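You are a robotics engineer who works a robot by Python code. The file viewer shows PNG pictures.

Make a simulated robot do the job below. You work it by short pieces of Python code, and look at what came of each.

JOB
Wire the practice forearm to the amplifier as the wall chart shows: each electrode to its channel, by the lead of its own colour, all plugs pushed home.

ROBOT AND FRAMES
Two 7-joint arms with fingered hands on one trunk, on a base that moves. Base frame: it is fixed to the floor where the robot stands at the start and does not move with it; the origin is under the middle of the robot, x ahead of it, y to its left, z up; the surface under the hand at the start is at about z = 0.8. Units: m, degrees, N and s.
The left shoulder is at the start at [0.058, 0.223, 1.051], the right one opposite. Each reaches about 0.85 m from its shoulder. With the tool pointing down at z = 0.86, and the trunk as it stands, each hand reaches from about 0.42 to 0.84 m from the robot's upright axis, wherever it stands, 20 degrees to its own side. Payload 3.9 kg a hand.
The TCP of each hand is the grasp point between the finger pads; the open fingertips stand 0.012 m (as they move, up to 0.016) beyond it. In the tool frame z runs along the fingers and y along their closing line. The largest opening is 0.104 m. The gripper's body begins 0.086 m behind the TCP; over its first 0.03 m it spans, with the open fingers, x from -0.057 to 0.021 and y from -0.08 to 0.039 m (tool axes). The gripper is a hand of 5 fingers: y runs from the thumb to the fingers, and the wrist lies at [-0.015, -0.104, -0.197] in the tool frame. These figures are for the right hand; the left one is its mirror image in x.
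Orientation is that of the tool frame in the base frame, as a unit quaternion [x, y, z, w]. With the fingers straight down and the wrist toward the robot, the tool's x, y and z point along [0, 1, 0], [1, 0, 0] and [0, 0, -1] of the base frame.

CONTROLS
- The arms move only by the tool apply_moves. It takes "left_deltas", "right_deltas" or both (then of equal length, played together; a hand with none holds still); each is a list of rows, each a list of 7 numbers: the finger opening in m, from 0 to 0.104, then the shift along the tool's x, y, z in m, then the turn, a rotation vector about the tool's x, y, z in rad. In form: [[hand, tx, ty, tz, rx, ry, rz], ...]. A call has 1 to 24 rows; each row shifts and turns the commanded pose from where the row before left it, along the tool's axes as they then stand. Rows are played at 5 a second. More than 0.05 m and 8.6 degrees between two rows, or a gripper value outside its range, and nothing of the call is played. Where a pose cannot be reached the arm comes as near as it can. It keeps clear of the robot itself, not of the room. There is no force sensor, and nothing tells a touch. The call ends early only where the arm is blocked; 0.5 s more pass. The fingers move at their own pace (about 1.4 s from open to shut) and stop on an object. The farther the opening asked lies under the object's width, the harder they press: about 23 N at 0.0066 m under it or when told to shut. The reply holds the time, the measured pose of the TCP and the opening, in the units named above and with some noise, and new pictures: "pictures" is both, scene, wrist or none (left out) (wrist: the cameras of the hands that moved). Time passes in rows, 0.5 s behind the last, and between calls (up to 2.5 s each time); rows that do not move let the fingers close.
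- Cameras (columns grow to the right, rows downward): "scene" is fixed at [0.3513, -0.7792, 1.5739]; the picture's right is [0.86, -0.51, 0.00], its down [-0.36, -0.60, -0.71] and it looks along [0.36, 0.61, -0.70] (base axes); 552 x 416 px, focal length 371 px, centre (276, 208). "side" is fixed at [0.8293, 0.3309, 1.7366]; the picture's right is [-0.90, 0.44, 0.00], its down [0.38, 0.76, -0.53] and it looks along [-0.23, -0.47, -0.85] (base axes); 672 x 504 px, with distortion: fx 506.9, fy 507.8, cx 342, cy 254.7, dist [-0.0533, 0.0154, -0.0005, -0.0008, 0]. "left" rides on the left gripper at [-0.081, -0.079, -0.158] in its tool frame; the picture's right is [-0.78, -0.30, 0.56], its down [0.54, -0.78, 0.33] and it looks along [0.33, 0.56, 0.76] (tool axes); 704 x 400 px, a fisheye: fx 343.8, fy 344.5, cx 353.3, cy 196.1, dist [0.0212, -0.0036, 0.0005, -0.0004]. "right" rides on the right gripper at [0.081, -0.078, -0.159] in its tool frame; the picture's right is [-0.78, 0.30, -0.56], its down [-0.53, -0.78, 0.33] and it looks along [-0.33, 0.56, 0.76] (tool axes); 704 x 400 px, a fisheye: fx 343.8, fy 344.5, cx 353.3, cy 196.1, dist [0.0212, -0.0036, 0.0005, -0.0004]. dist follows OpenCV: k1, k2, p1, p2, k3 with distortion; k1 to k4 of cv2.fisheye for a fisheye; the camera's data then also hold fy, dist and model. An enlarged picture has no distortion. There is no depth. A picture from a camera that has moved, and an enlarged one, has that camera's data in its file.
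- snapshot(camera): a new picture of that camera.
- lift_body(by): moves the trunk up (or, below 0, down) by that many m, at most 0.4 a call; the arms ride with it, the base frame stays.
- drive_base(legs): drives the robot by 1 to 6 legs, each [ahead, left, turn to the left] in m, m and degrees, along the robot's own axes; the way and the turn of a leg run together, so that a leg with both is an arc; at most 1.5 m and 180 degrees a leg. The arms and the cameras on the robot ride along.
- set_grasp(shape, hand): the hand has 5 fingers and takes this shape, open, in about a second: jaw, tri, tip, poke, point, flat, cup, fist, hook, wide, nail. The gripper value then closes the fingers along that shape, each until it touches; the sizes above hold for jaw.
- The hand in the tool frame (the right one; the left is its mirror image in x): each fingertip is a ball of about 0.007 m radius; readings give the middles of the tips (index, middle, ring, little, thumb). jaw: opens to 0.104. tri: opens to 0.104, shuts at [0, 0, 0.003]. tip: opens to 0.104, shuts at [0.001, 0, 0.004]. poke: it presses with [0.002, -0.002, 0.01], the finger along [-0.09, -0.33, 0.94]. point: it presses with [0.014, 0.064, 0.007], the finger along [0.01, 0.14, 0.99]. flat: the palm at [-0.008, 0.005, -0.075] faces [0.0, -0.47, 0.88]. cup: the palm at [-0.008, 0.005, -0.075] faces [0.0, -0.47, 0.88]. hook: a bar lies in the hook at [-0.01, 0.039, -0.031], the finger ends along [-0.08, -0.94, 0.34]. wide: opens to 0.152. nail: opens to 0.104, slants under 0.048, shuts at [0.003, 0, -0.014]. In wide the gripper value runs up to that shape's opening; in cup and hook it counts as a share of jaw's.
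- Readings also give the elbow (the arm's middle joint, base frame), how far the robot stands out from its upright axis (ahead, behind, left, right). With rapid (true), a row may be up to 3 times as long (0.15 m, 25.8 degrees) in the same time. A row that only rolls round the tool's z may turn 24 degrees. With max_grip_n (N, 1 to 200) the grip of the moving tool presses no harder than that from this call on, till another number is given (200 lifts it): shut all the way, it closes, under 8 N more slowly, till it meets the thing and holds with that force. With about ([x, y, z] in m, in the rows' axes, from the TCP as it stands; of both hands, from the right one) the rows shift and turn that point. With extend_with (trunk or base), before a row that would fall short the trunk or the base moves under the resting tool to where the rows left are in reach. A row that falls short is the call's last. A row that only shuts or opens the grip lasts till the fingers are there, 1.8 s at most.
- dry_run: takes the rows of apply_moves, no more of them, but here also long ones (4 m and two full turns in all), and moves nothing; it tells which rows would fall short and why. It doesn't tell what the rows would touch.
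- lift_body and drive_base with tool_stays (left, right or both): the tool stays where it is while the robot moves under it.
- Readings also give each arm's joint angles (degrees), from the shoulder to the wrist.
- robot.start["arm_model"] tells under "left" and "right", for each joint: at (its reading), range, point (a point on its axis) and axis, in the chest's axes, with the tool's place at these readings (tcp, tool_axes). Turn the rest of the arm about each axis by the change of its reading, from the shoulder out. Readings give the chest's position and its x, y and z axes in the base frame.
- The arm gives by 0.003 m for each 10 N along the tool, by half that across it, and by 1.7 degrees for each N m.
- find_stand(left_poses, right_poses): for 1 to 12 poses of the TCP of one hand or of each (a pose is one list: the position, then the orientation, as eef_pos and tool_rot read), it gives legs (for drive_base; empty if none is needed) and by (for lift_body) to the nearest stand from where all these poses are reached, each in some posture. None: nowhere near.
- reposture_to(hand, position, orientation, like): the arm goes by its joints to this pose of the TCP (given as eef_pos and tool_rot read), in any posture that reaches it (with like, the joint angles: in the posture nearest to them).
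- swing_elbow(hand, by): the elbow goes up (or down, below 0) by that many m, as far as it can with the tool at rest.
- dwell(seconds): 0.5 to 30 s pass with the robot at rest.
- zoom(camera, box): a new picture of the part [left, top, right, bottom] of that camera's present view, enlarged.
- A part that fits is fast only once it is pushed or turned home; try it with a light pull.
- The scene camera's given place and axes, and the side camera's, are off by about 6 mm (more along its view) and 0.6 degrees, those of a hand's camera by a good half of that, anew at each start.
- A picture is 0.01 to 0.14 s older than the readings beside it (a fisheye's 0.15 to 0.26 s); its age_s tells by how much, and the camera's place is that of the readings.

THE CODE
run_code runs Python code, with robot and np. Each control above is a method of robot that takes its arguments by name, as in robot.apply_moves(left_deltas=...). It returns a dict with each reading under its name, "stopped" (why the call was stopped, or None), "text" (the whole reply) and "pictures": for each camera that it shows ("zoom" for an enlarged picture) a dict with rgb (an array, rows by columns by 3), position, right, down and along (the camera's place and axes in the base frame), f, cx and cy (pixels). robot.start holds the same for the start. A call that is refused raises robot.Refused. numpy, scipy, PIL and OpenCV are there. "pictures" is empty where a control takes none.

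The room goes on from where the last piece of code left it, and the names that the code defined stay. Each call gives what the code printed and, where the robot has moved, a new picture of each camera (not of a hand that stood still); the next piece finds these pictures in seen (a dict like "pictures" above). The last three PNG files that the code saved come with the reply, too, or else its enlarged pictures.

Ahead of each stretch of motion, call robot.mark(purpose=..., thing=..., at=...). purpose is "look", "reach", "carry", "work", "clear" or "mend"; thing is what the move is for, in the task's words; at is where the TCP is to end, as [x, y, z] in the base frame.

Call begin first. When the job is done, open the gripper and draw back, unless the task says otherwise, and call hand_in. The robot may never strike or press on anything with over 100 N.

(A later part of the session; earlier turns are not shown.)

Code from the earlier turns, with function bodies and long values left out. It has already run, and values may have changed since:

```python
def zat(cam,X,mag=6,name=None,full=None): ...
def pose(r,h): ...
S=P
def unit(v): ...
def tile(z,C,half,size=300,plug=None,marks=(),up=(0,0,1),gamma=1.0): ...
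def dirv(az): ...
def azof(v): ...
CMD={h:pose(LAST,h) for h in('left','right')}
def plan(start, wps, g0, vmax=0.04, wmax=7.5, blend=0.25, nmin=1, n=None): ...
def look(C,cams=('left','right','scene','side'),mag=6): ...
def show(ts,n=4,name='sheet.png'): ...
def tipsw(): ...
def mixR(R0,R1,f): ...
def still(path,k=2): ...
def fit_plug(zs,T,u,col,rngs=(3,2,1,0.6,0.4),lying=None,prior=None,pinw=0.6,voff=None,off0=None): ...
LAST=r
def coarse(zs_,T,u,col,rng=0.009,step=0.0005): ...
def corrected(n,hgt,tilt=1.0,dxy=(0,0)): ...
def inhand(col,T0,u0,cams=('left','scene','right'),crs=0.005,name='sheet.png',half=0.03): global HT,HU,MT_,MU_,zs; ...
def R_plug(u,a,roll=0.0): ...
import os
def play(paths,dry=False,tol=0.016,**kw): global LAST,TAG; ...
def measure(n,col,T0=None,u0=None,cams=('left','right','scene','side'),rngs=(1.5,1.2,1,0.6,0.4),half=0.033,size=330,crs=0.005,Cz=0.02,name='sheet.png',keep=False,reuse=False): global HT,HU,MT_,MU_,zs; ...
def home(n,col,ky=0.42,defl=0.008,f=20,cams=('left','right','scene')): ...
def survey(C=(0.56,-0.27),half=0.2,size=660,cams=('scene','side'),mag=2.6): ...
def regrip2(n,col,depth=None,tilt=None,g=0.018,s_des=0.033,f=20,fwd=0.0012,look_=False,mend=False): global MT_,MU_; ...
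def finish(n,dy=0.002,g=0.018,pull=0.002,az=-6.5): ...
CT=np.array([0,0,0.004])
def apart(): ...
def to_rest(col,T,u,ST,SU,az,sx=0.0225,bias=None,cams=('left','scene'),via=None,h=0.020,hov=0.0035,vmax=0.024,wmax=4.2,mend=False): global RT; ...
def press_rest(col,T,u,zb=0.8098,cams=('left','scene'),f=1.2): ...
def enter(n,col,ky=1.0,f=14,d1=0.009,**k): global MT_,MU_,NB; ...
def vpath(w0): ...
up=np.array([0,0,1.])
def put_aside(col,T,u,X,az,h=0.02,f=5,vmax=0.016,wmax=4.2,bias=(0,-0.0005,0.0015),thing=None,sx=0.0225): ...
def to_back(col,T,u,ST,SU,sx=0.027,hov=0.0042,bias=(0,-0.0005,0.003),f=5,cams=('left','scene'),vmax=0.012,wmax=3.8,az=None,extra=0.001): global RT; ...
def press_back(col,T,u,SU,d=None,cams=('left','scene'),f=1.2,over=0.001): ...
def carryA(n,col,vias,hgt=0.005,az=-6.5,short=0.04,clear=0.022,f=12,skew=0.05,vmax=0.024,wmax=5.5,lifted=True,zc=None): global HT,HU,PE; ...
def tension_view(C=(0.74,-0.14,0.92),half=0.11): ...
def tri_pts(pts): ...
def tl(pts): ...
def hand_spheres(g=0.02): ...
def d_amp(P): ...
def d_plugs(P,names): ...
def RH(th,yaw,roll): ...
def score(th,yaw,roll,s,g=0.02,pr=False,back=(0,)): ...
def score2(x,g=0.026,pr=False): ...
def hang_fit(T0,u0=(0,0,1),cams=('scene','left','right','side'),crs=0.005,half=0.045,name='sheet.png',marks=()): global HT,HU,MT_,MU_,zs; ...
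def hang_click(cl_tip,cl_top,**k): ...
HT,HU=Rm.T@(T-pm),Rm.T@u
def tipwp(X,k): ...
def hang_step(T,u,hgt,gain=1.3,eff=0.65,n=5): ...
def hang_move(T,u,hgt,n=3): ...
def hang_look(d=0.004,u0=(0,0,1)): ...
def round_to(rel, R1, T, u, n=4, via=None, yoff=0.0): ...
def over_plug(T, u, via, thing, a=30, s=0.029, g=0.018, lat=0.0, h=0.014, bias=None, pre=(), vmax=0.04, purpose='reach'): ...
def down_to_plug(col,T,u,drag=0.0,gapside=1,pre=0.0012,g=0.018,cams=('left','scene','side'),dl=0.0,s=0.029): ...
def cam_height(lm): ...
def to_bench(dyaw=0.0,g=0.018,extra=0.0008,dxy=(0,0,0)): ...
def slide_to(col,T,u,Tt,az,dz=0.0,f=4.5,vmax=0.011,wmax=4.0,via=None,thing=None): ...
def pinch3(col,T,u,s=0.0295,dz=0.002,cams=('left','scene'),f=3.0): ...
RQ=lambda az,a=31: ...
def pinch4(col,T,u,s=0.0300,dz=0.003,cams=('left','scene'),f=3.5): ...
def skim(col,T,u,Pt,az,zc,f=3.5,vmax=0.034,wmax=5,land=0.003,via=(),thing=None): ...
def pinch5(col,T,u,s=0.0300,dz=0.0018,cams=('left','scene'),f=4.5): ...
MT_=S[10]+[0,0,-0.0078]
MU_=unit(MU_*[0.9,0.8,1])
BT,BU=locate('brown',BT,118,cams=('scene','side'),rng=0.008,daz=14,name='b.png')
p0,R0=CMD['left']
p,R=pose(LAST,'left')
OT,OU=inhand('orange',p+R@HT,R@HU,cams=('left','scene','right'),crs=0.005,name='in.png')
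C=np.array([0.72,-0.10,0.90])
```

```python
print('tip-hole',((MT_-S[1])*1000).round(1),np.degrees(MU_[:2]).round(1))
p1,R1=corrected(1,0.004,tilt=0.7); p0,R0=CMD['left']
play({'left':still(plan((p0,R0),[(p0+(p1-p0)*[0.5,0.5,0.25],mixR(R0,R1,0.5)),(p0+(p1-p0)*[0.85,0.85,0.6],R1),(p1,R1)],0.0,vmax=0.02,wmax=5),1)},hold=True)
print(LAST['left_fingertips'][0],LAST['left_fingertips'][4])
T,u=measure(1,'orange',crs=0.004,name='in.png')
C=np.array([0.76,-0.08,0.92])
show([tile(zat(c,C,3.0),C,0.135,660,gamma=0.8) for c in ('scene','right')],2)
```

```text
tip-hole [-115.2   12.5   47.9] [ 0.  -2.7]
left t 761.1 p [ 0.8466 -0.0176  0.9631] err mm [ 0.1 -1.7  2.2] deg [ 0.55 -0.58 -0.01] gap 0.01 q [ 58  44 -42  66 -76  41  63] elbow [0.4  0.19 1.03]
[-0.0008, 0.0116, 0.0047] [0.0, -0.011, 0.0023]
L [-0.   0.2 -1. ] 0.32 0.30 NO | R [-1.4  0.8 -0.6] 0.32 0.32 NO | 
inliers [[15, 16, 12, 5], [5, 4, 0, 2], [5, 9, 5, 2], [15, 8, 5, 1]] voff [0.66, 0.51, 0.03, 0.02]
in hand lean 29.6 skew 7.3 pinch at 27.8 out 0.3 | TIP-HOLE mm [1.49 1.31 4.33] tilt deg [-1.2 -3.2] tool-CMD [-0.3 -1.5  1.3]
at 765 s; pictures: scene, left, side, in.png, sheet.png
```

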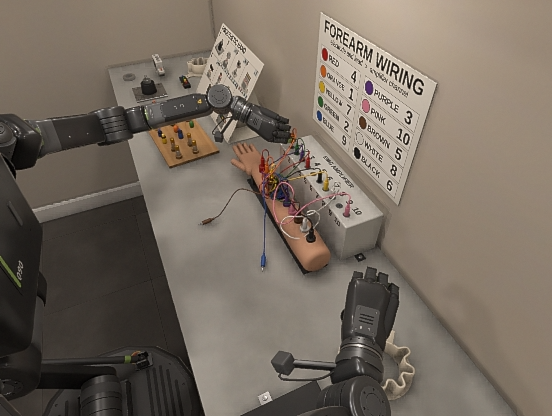

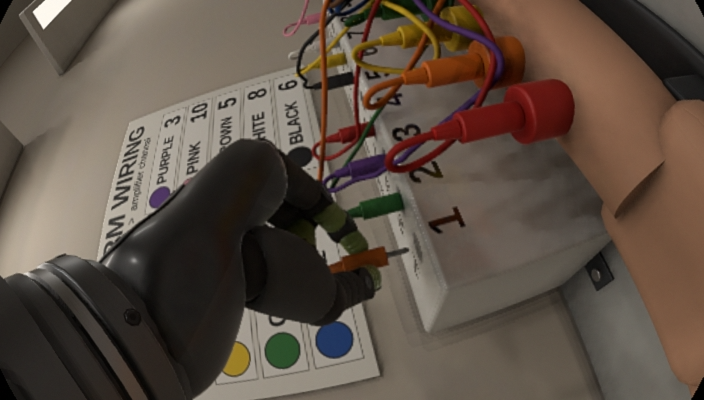

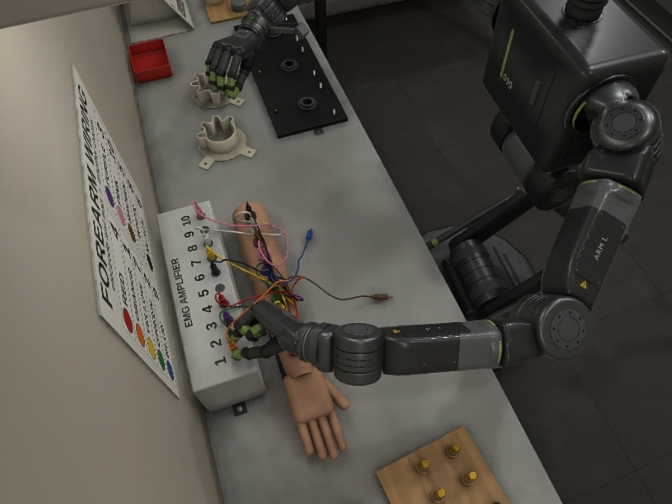

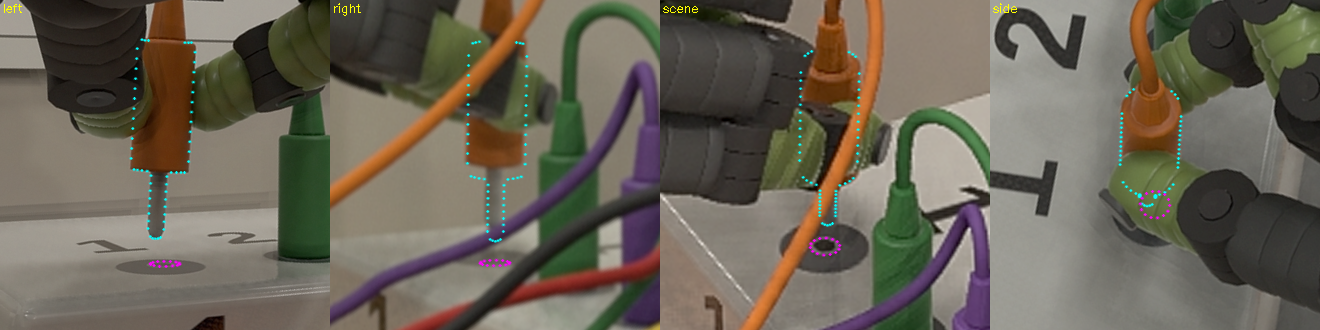

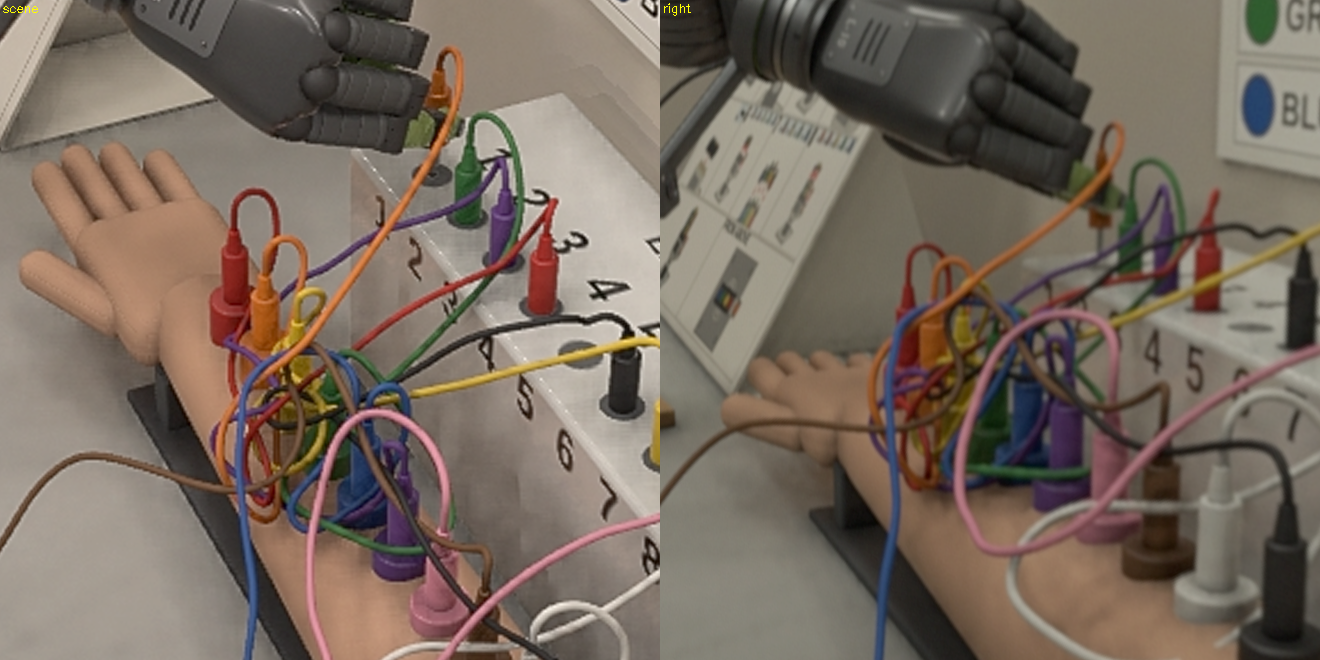

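```python
MT_=MT_+[-0.0002,0.0,0]
ok=enter(1,'orange',f=16); print(ok)
```

```text
left t 766.8 p [ 0.8466 -0.0176  0.9546] err mm [ 1.  -2.7  7. ] deg [ 0.15 -0.68  0.16] gap 0.0083 q [ 56  43 -40  64 -73  41  60] elbow [0.4  0.19 1.02]
[-0.0008  0.0116  0.0047] [ 0.0003 -0.0085  0.0021] apart 20.3
L [ 0.3  1.  -2. ] 0.25 0.25 NO | R [-1.5  0.8 -0.7] 0.29 0.29 NO | 
inliers [[11, 15, 11, 0], [5, 4, 0, 4], [6, 5, 6, 5], [11, 0, 5, 0]] voff [0.84, 0.71, 0.04, 0.04]
in hand lean 30.3 skew 6.6 pinch at 27.3 out 1.7 | TIP-HOLE mm [ 0.47 -0.53 -6.11] tilt deg [-0.9  0.3] tool-CMD [-1.6 -1.4  3.7]
False
at 767 s; pictures: scene, left, side, in.png
```

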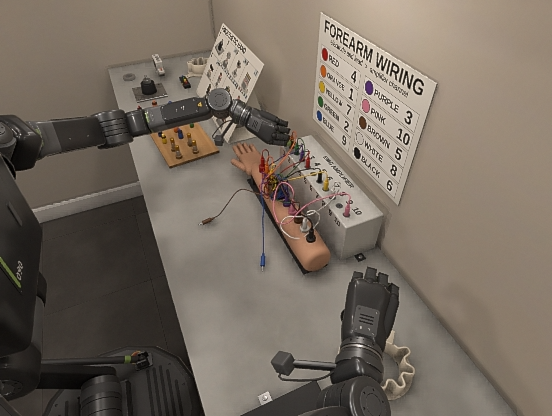

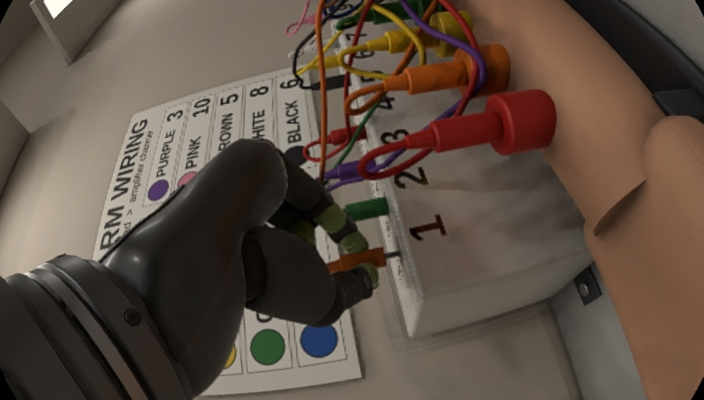

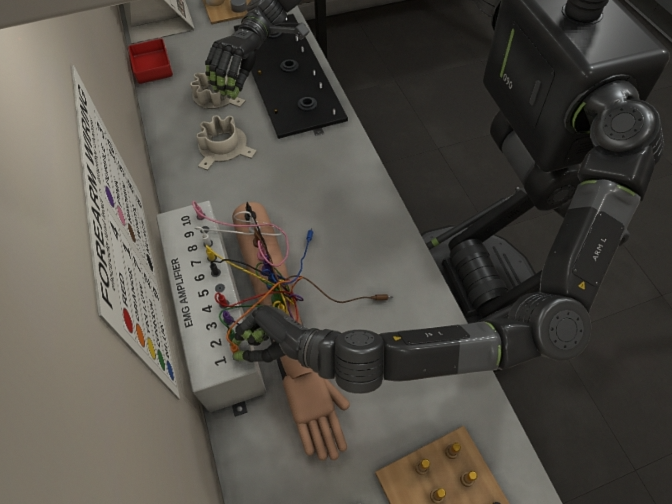

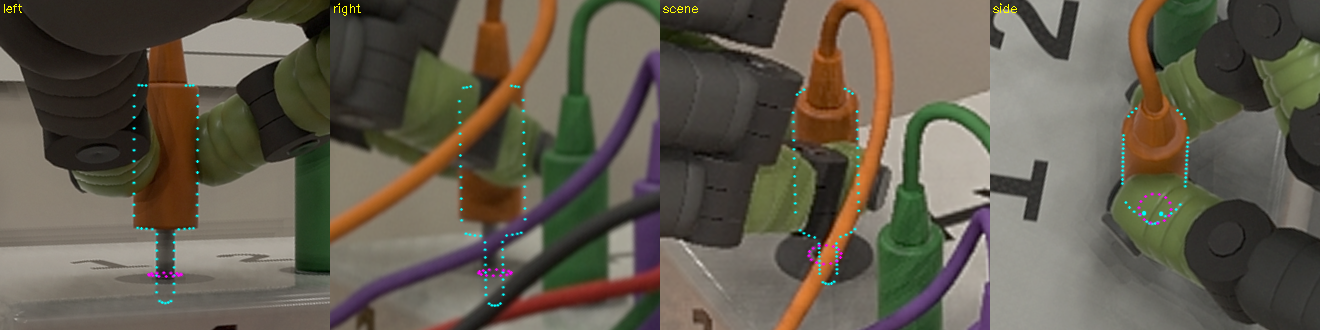

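```python
p0,R0=CMD['left']
play({'left':[(p0+np.array([0.0003,0.0006,-0.0035])*k,R0,0.0) for k in (0.5,1,1)]},max_grip_n=18); print(LAST['left_fingertips'][0],LAST['left_fingertips'][4])
T,u=measure(1,'orange',T0=S[1]+[0,0,-0.008],u0=unit([0.0,0,1]),crs=0,half=0.03,rngs=(2,1.5,1,0.6,0.4),name='in.png')
```

```text
left t 768.0 p [ 0.8441 -0.017   0.9493] err mm [-1.8 -2.7  5.2] deg [ 0.05 -0.78  0.11] gap 0.0074 q [ 56  43 -40  63 -73  41  60] elbow [0.4  0.19 1.02]
[-0.0017, 0.011, 0.0045] [0.0003, -0.0085, 0.0021]
L [-0.9 -1.3 -1.3] 0.27 0.27 NO | R [-1.6  0.7 -1.3] 0.29 0.28 NO | 
inliers [[12, 10, 11, 0], [4, 5, 0, 2], [5, 5, 7, 1], [14, 0, 5, 0]] voff [1.47, 0.45, 0.04, 0.03]
in hand lean 30.9 skew 7.2 pinch at 27.4 out 1.4 | TIP-HOLE mm [ 0.82 -0.16 -9.2 ] tilt deg [-1.7 -0.3] tool-CMD [-1.7 -1.8  4.3]
at 768 s; pictures: scene, left, side, in.png
```

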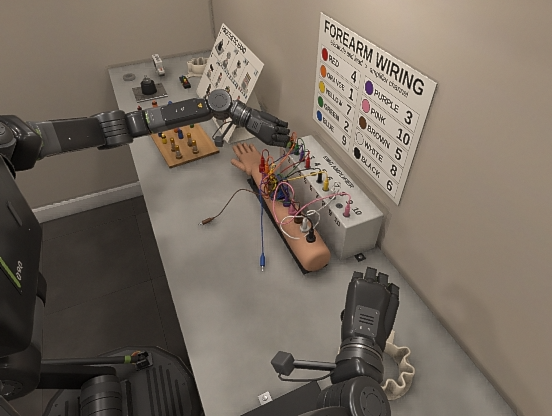

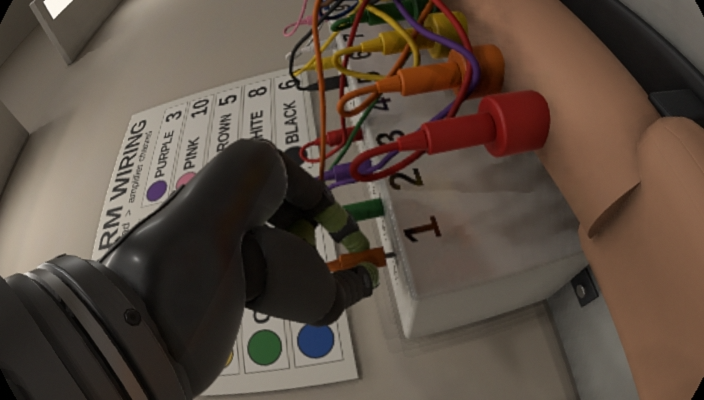

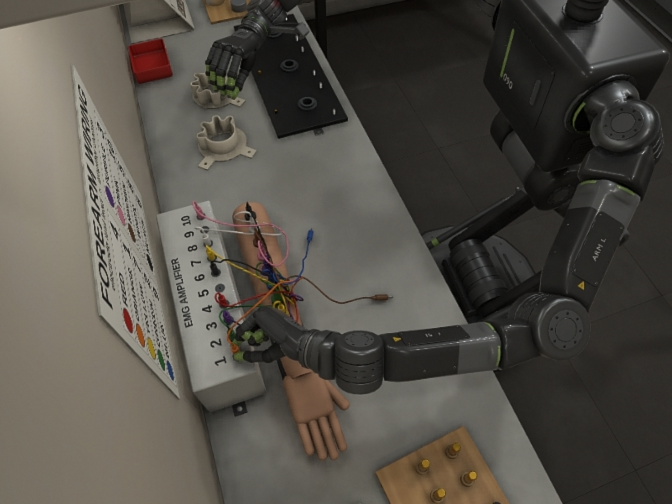

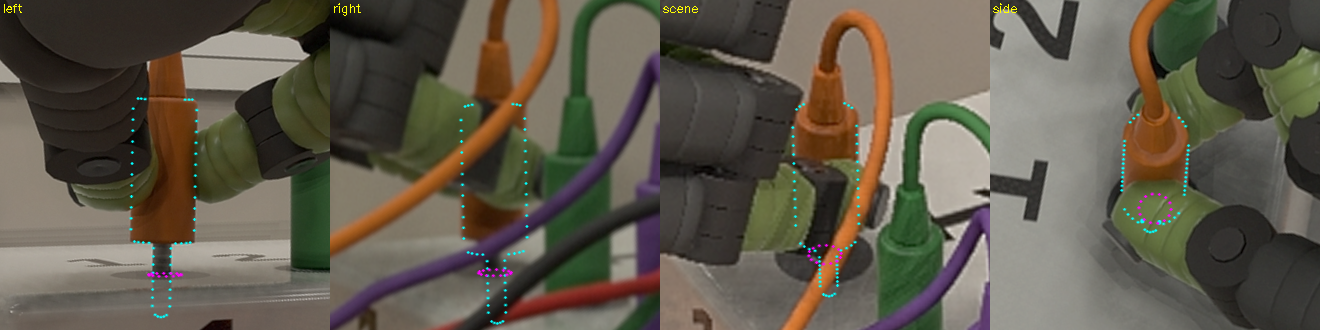

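```python
MT_=S[1]+[0,0,-0.0083]; MU_=unit([-0.02,-0.015,1]); NB=np.array([-0.0005,-0.0015,0.0015])
ap=regrip2(1,'orange',look_=True,fwd=0.0010)
s=(CT-HT)@HU; out=(HT+HU*s-CT)@unit([-HU[2],0,HU[0]]); print(s,out)
if 0.019<ap<0.024 and -0.0024<out<0.002 and -0.0105<(MT_-S[1])[2]<-0.005:
    MT_=S[1]+[0,0,-0.0083]; MU_=unit(MU_*[0.7,0.7,1]); home(1,'orange',defl=0.0115)
```

```text
shift [ 1.5 -1.6  6.3] unload [-1.3 -1.2  3.7]
left t 771.1 p [ 0.8457 -0.0194  0.9568] err mm [-0.4 -2.3  2.7] deg [ 0.33 -0.38  0.1 ] gap 0.0078 q [ 57  43 -40  64 -74  41  62] elbow [0.4  0.19 1.02]
[-0.0015  0.0092  0.0039] [-0.0002 -0.0121  0.002 ] apart 21.4
L [-1.1 -1.3 -2.5] 0.22 0.21 NO | R [-0.6  0.2 -0.9] 0.32 0.32 NO | 
inliers [[18, 12, 10, 1], [7, 5, 0, 4], [3, 5, 3, 0], [9, 16, 6, 2]] voff [0.45, 0.35, 0.02, 0.01]
in hand lean 29.8 skew 6.7 pinch at 35.0 out 0.3 | TIP-HOLE mm [ 0.44 -0.15 -9.36] tilt deg [-0.4  0. ] tool-CMD [-0.9 -2.2  1.8]
0.035048991529108946 0.0003400753555661261
left t 772.6 p [ 0.8446 -0.0184  0.9484] err mm [-1.6 -5.4 10.6] deg [-0.07 -1.19  0.08] gap 0.0058 q [ 56  42 -39  63 -72  41  58] elbow [0.4  0.19 1.02]
D 16.3 [-0.0011, 0.0096, 0.0042] [0.0009, -0.0096, 0.0025]
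at 773 s; pictures: scene, side, re.png, sheet.png
```

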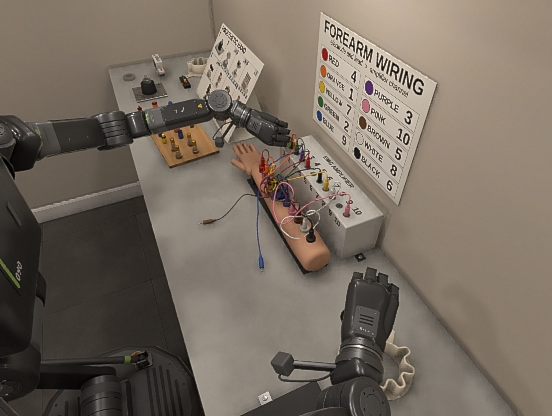

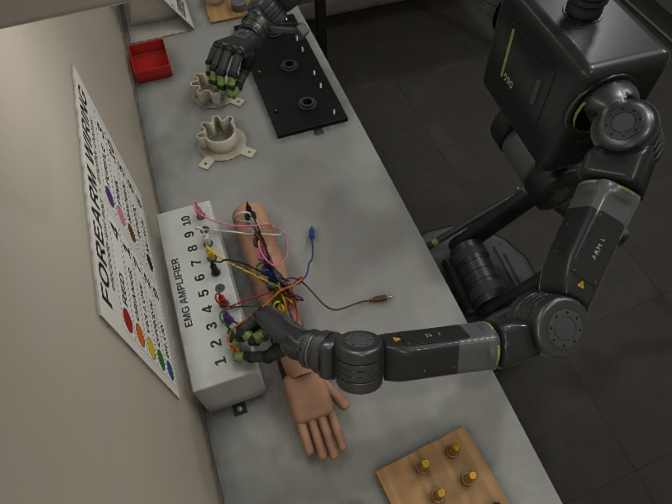

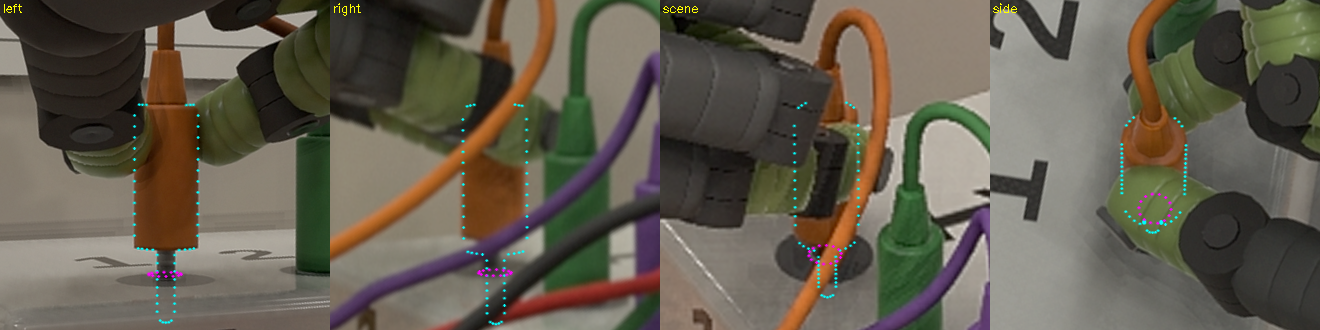

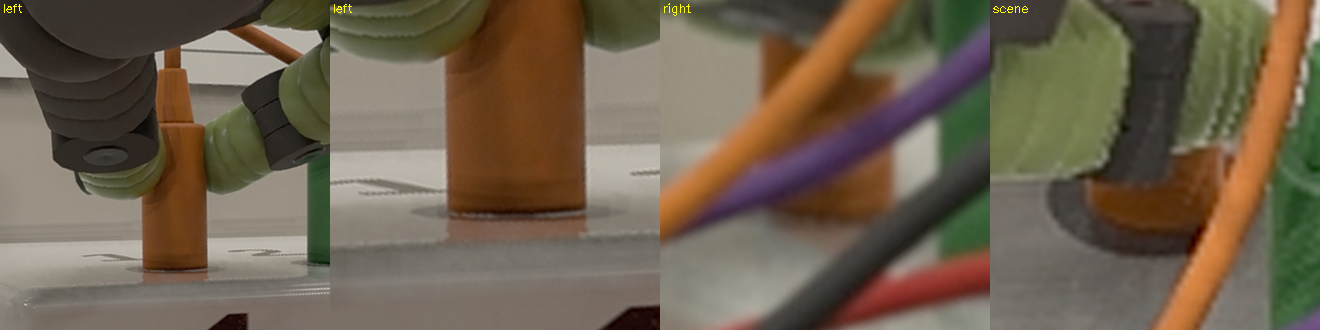

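```python
survey(np.array([0.62,-0.15,0.805]),0.17); os.rename('sheet.png','sv.png')
C=np.array([0.715,-0.12,0.90]); zk=[zat(c,C,5) for c in ('scene','right','side')]; show([tile(z,C,0.075,660,gamma=0.7) for z in zk],2)
```

```text
at 773 s; pictures: sv.png, sheet.png
```

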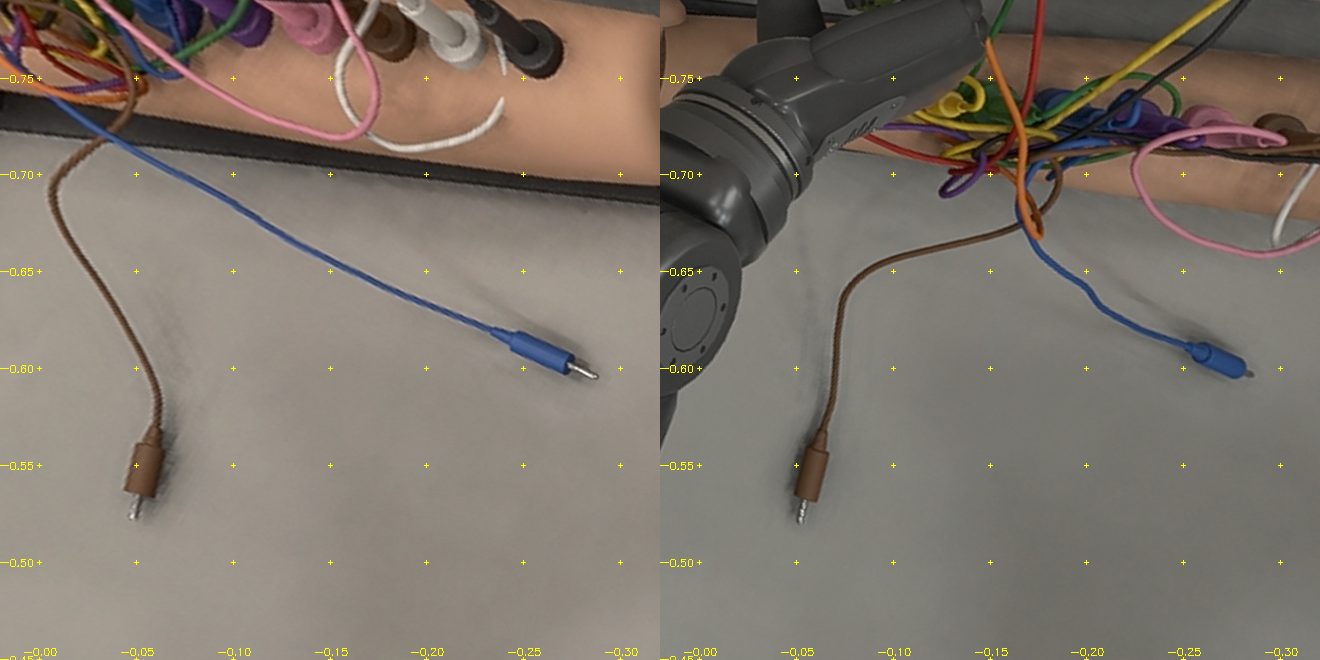

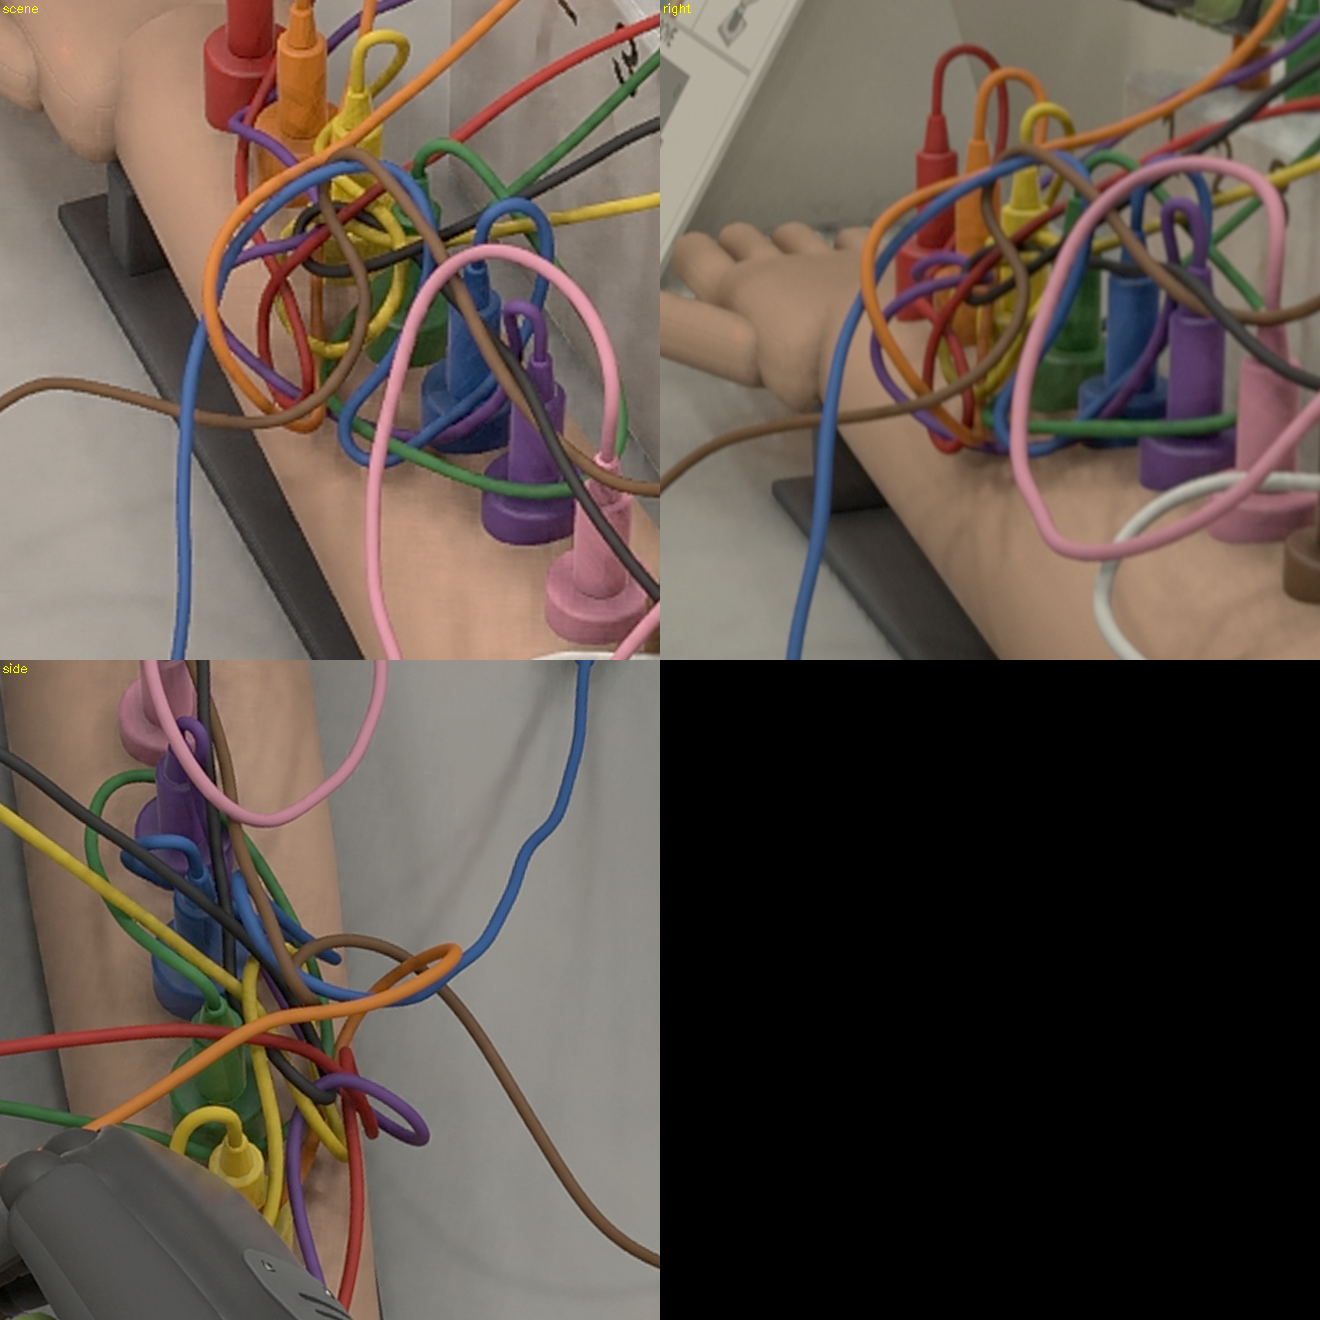

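```python
def fit_free(col,T,u,cams=('scene','side','right'),name='sheet.png',crs=0.005,mag=None):
    zq=look(T+u*0.025,cams); zz=list(zq.values())
    T=coarse(zz,T,u,col,crs) if crs else T
    T,u,q=fit_plug(zz,T,u,col,rngs=(3,2,1.5,1,0.6,0.4),voff=[{'left':1.2,'right':1.0,'scene':0.15,'side':0.15}[c] for c in zq])
    print(q,'voff',[round(float(np.linalg.norm(z['off'])*1000),1) for z in zz],'tip',T.round(4),'az %.1f pitch %.1f'%(azof(-u)%360,np.degrees(np.arcsin(u[2]))))
    show([tile(z,T+u*0.025,0.04,330,plug=(T+z['off'],u),gamma=0.7) for z in zz],4,name); return T,u
u0=dirv(66)*np.cos(np.radians(18))+up*np.sin(np.radians(18))
LT,LU=fit_free('blue',np.array([0.596,-0.288,0.802]),u0)
```

```text
[[12, 5, 5, 4], [12, 15, 8, 5], [19, 7, 6, 5]] voff [0.1, 0.1, 0.3] tip [ 0.5958 -0.2876  0.8003] az 246.5 pitch 17.7
at 773 s; pictures: sheet.png
```

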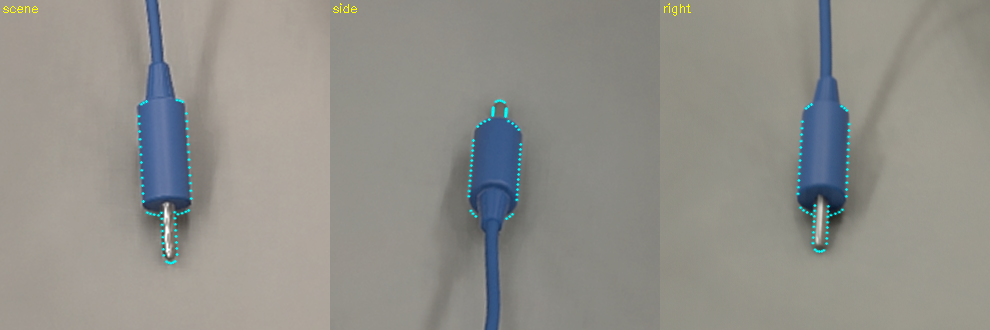

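```python
C=LT+LU*0.025; zq=look(C,('scene','side','right')); zl=list(zq.values()); ts=[tile(z,C,0.04,330,gamma=0.7) for z in zl]
a=tri_pts([(zl[0],(171,262)),(zl[1],(170,103)),(zl[2],(160,250))]); b=tri_pts([(zl[0],(158,64)),(zl[1],(162,231)),(zl[2],(165,77))]); print(a,b)
a=np.asarray(a[0] if isinstance(a,tuple) else a); b=np.asarray(b[0] if isinstance(b,tuple) else b); print(np.linalg.norm(b-a),np.degrees(np.arcsin(unit(b-a)[2])),azof(a-b)%360)
ub=unit(b-a); Rg=R_plug(ub,31,0); pg=a+ub*0.030-Rg@np.array([0,0,0.0037]); print(pg,Rg.round(2))
p0,R0=CMD['left']
w0=(p0+[0,0,0.011]-dirv(-6.5)*0.035+[0,0,0.018],R0,0.018)
pth=plan((w0[0],R0),[((0.72,-0.05,1.0),mixR(R0,Rg,0.15),0.018),((0.615,-0.19,0.945),mixR(R0,Rg,0.7),0.018),(pg+up*0.04,Rg,0.018),(pg,Rg,0.018)],0.018,vmax=0.04,wmax=7.3,blend=0.5)
r=play({'left':[w0]+pth},dry=True)
```

```text
(array([ 0.5959, -0.2876,  0.8003]), [np.float64(0.00024850347364538405), np.float64(0.00016851550080370013), np.float64(8.27157916360582e-05)]) (array([ 0.6148, -0.2427,  0.8165]), [np.float64(0.0006043954470467739), np.float64(0.00018663115546403732), np.float64(0.0005458287914641692)])
0.051386309422477426 18.481110580745273 247.16736453264863
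[ 0.6072 -0.2606  0.8134] [[ 0.38  0.92 -0.08]
 [ 0.9  -0.39 -0.2 ]
 [-0.22  0.   -0.98]]
DRY 18 every row is in reach
left fingertips at the last pose, as now bent (base frame): [[0.617, -0.268, 0.809], [0.613, -0.242, 0.868], [0.618, -0.225, 0.871], [0.622, -0.213, 0.874], [0.599, -0.258, 0.811]]
at 773 s; pictures: scene, side, 3224_zoom.png, 3226_zoom.png, 3228_zoom.png
```

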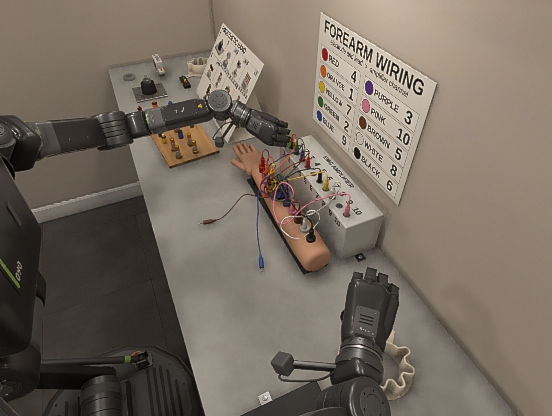

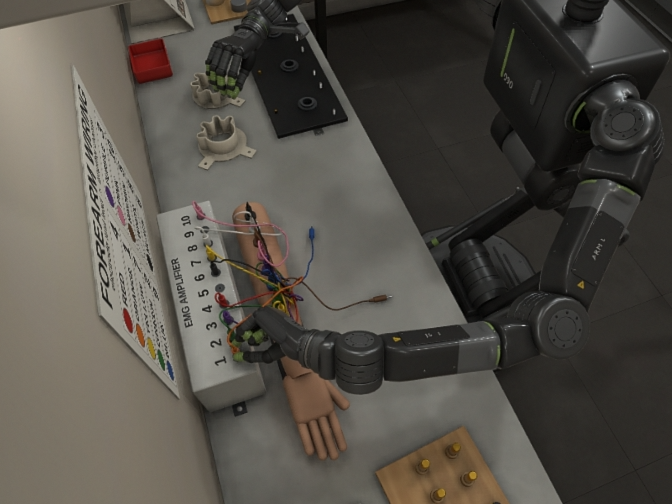

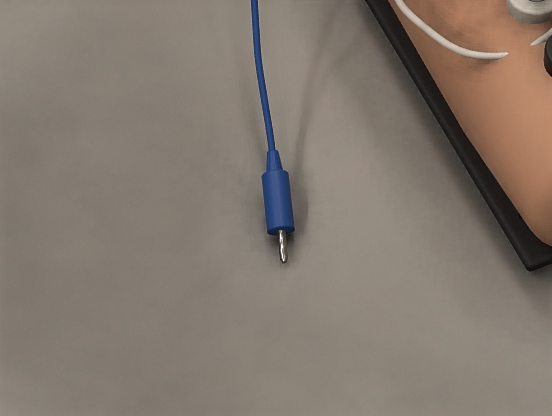

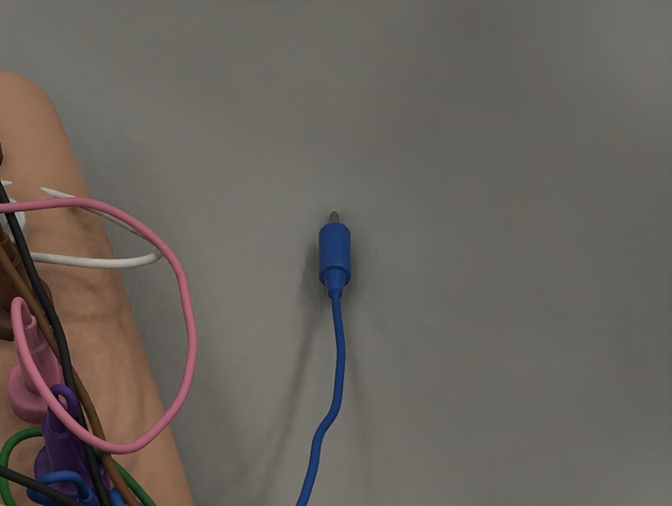

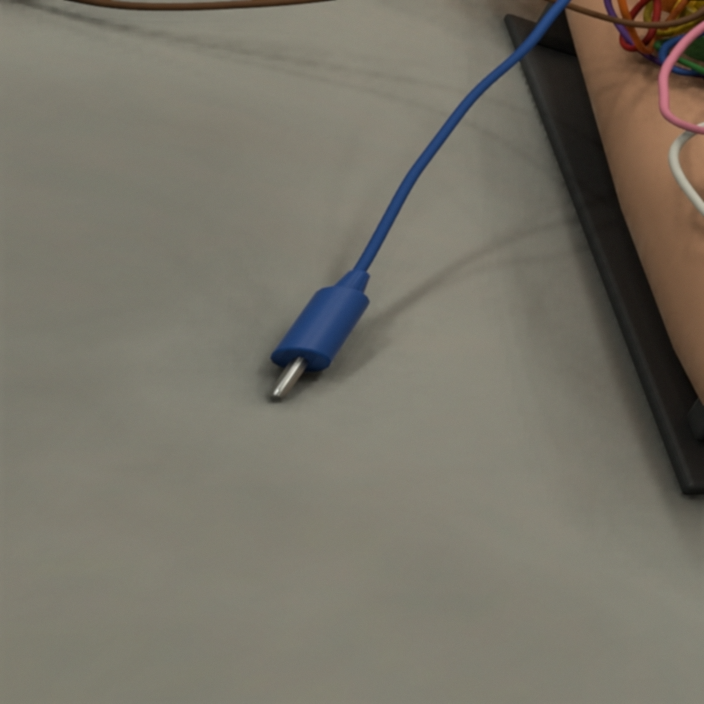

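```python
LT,LU=a,ub
w0=finish(1,dy=0.0035)
Rg=R_plug(LU,31,2); pg=LT+LU*0.030-Rg@np.array([-0.0005,-0.0005,0.0037]); R0=CMD['left'][1]
pth=plan(CMD['left'],[w0,((0.72,-0.05,1.0),mixR(R0,Rg,0.15),0.018),((0.615,-0.19,0.945),mixR(R0,Rg,0.7),0.018),(pg+up*0.04,Rg,0.018),(pg+up*0.017,Rg,0.018)],0.018,vmax=0.036,wmax=7.0,blend=0.5)
robot.mark(purpose='reach',thing='blue plug',at=list(map(float,pg)))
play({'left':pth})
LT,LU=fit_free('blue',LT,LU,cams=('left','scene','side','right'),name='d.png')
tw=tipsw(); yy=unit(np.r_[CMD['left'][1][:2,1],0]); print('tips',tw.round(4),'lateral',((tw-LT)@yy*1000).round(1))
show([tile(zat(c,S[k],6),S[k]+[0,0,0.012],0.024,330,gamma=0.7) for c,k in (('right',1),('scene',1),('side',1),('scene',2))],4)
```

```text
left t 774.3 p [ 0.8459 -0.0189  0.9521] err mm [-0.3 -2.4  4.3] deg [ 0.38 -0.55  0.01] gap 0.0172 q [ 57  43 -40  64 -73  41  60] elbow [0.4  0.19 1.02]
left t 780.8 p [ 0.6085 -0.2636  0.8298] err mm [ 0.5 -3.2 -0.5] deg [ 0.57 -0.39  0.11] gap 0.0166 q [  88   29 -108   98   49  -47   82] elbow [0.47 0.1  1.13]
[[16, 6, 10, 0], [12, 12, 0, 3], [0, 0, 0, 3], [14, 10, 11, 3]] voff [0.9, 0.0, 0.0, 1.8] tip [ 0.5964 -0.2874  0.8022] az 247.0 pitch 13.8
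tips [[ 0.6222 -0.2706  0.825 ]
 [ 0.593  -0.2584  0.8268]] lateral [ 17.6 -14. ]
at 781 s; pictures: scene, left, side, d.png, sheet.png
```

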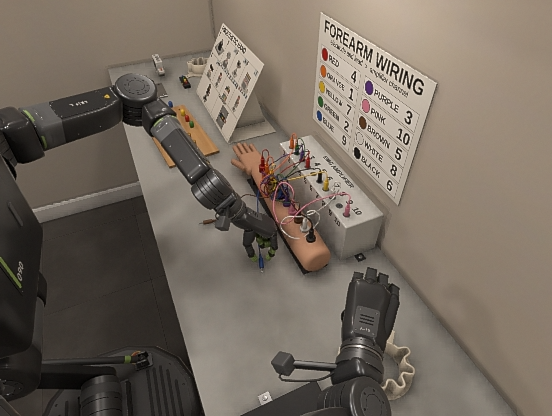

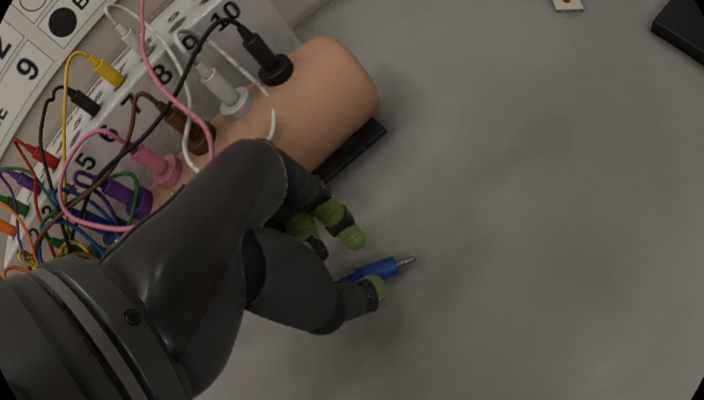

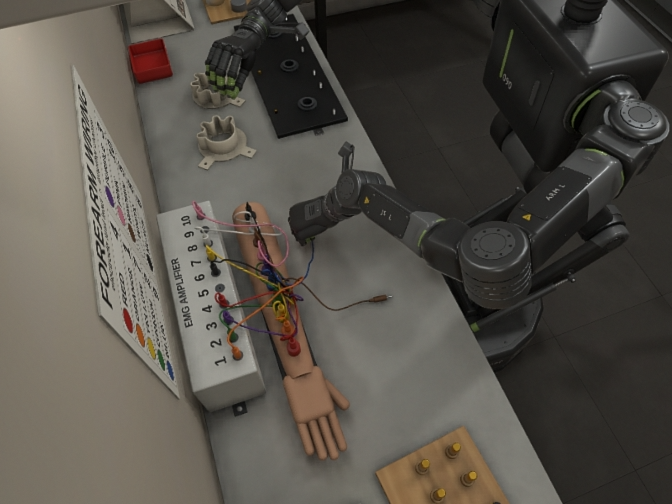

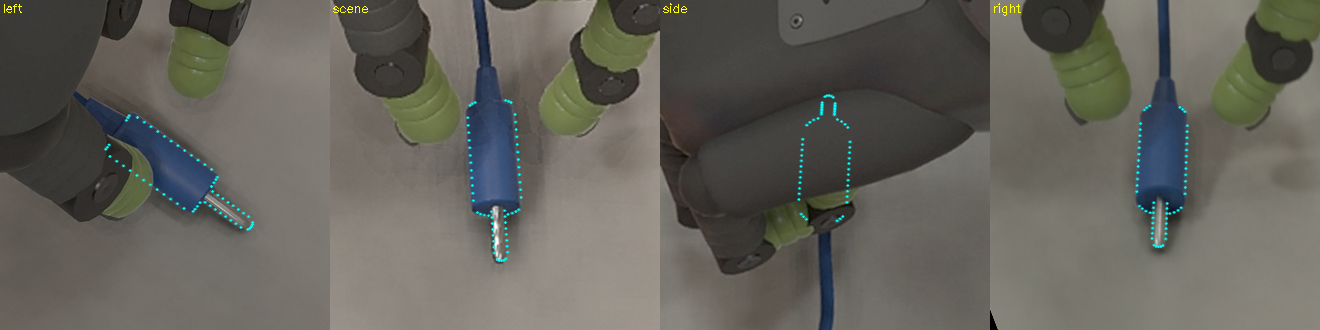

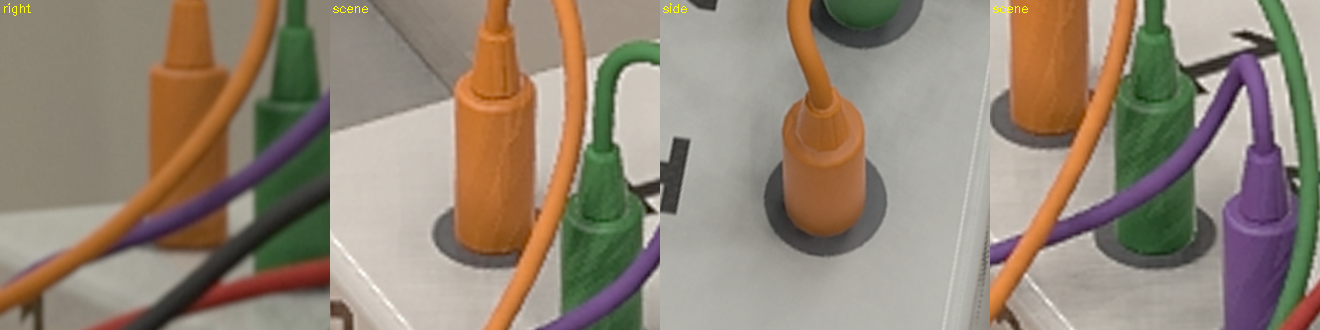

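```python
p0,R0=CMD['left']; tw=tipsw(); c=LT+LU*0.0305; c[2]=0.8090; d=c-tw.mean(0); print((d*1000).round(1)); p1=p0+d
play({'left':[(p1+up*0.009,R0,0.018),(p1+up*0.0035,R0,0.018),(p1+up*0.0005,R0,0.018),(p1,R0,0.018)]})
tw=tipsw(); print('tips',tw.round(4),'lateral',((tw-LT)@yy*1000).round(1),'along',((tw-LT)@LU*1000).round(1))
LT,LU=fit_free('blue',LT,LU,cams=('left','scene','right'),name='d.png',crs=0.002)
```

```text
[  0.3   4.4 -16.9]
left t 781.7 p [ 0.6089 -0.2581  0.8136] err mm [ 0.7 -2.1  0.3] deg [ 0.66 -0.34 -0.06] gap 0.0166 q [  86   29 -108   97   47  -46   82] elbow [0.47 0.11 1.12]
tips [[ 0.6226 -0.2651  0.8088]
 [ 0.5934 -0.2529  0.8107]] lateral [ 15.9 -15.8] along [31.4 31.8]
[[15, 4, 11, 0], [12, 12, 1, 3], [12, 5, 9, 4]] voff [1.4, 0.0, 1.6] tip [ 0.5964 -0.2867  0.8012] az 246.3 pitch 14.4
at 782 s; pictures: scene, left, side, d.png
```

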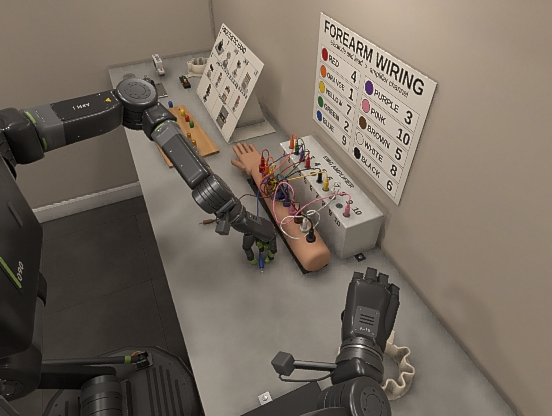

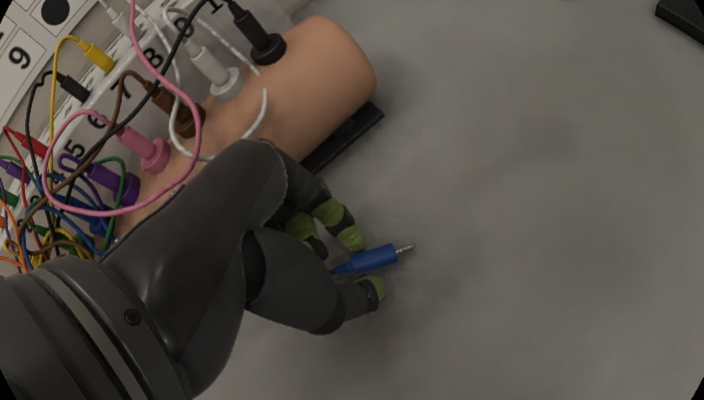

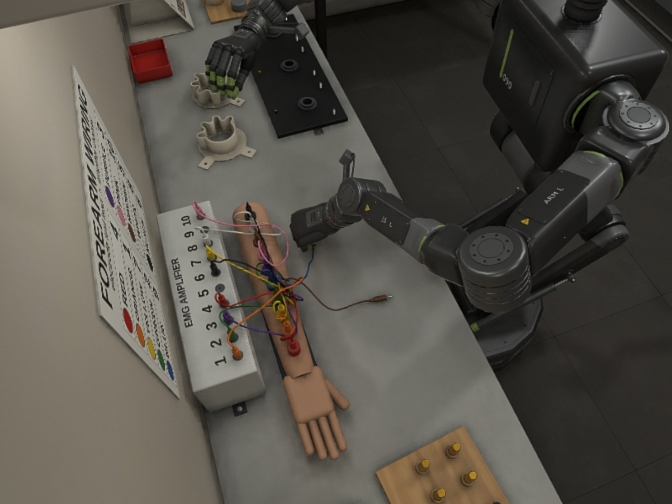

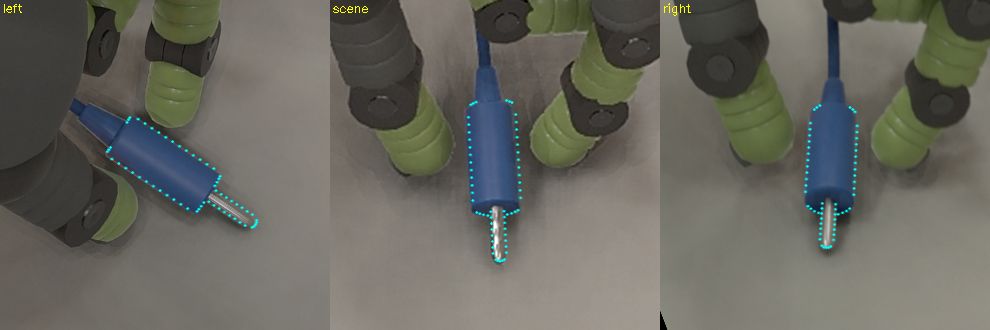

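```python
p0,R0=CMD['left']; p=p0+[-0.0002,-0.0005,-0.0012]
play({'left':[(p,R0,0.013),(p,R0,0.006),(p,R0,0.0),(p,R0,0.0),(p,R0,0.0)]},max_grip_n=5)
print(LAST['left_fingertips'][0],LAST['left_fingertips'][4],tipsw()[:,2].round(4))
LT,LU=inhand('blue',LT,LU,cams=('left','scene','right'),crs=0.002,half=0.03); print('pitch',np.degrees(np.arcsin(LU[2])))
```

```text
left t 783.3 p [ 0.609  -0.2588  0.8127] err mm [ 1.  -2.3  0.6] deg [ 0.62 -0.5  -0.04] gap 0.0096 q [  86   29 -108   97   46  -46   82] elbow [0.47 0.11 1.12]
[-0.0016, 0.0113, 0.0044] [0.0, -0.0124, 0.0031] [0.8084 0.81  ]
[[18, 0, 11, 0], [10, 10, 0, 3], [1, 8, 0, 2]] voff [0.6, 0.0, 0.5]
in hand [-27.1  -0.1  19.9] [ 0.853  0.027 -0.522] lean 31.5 pinch at 30.8 off [-0.   1.2  0. ] tips apart 23.8
pitch 19.734769013332436
at 783 s; pictures: scene, left, side, sheet.png
```

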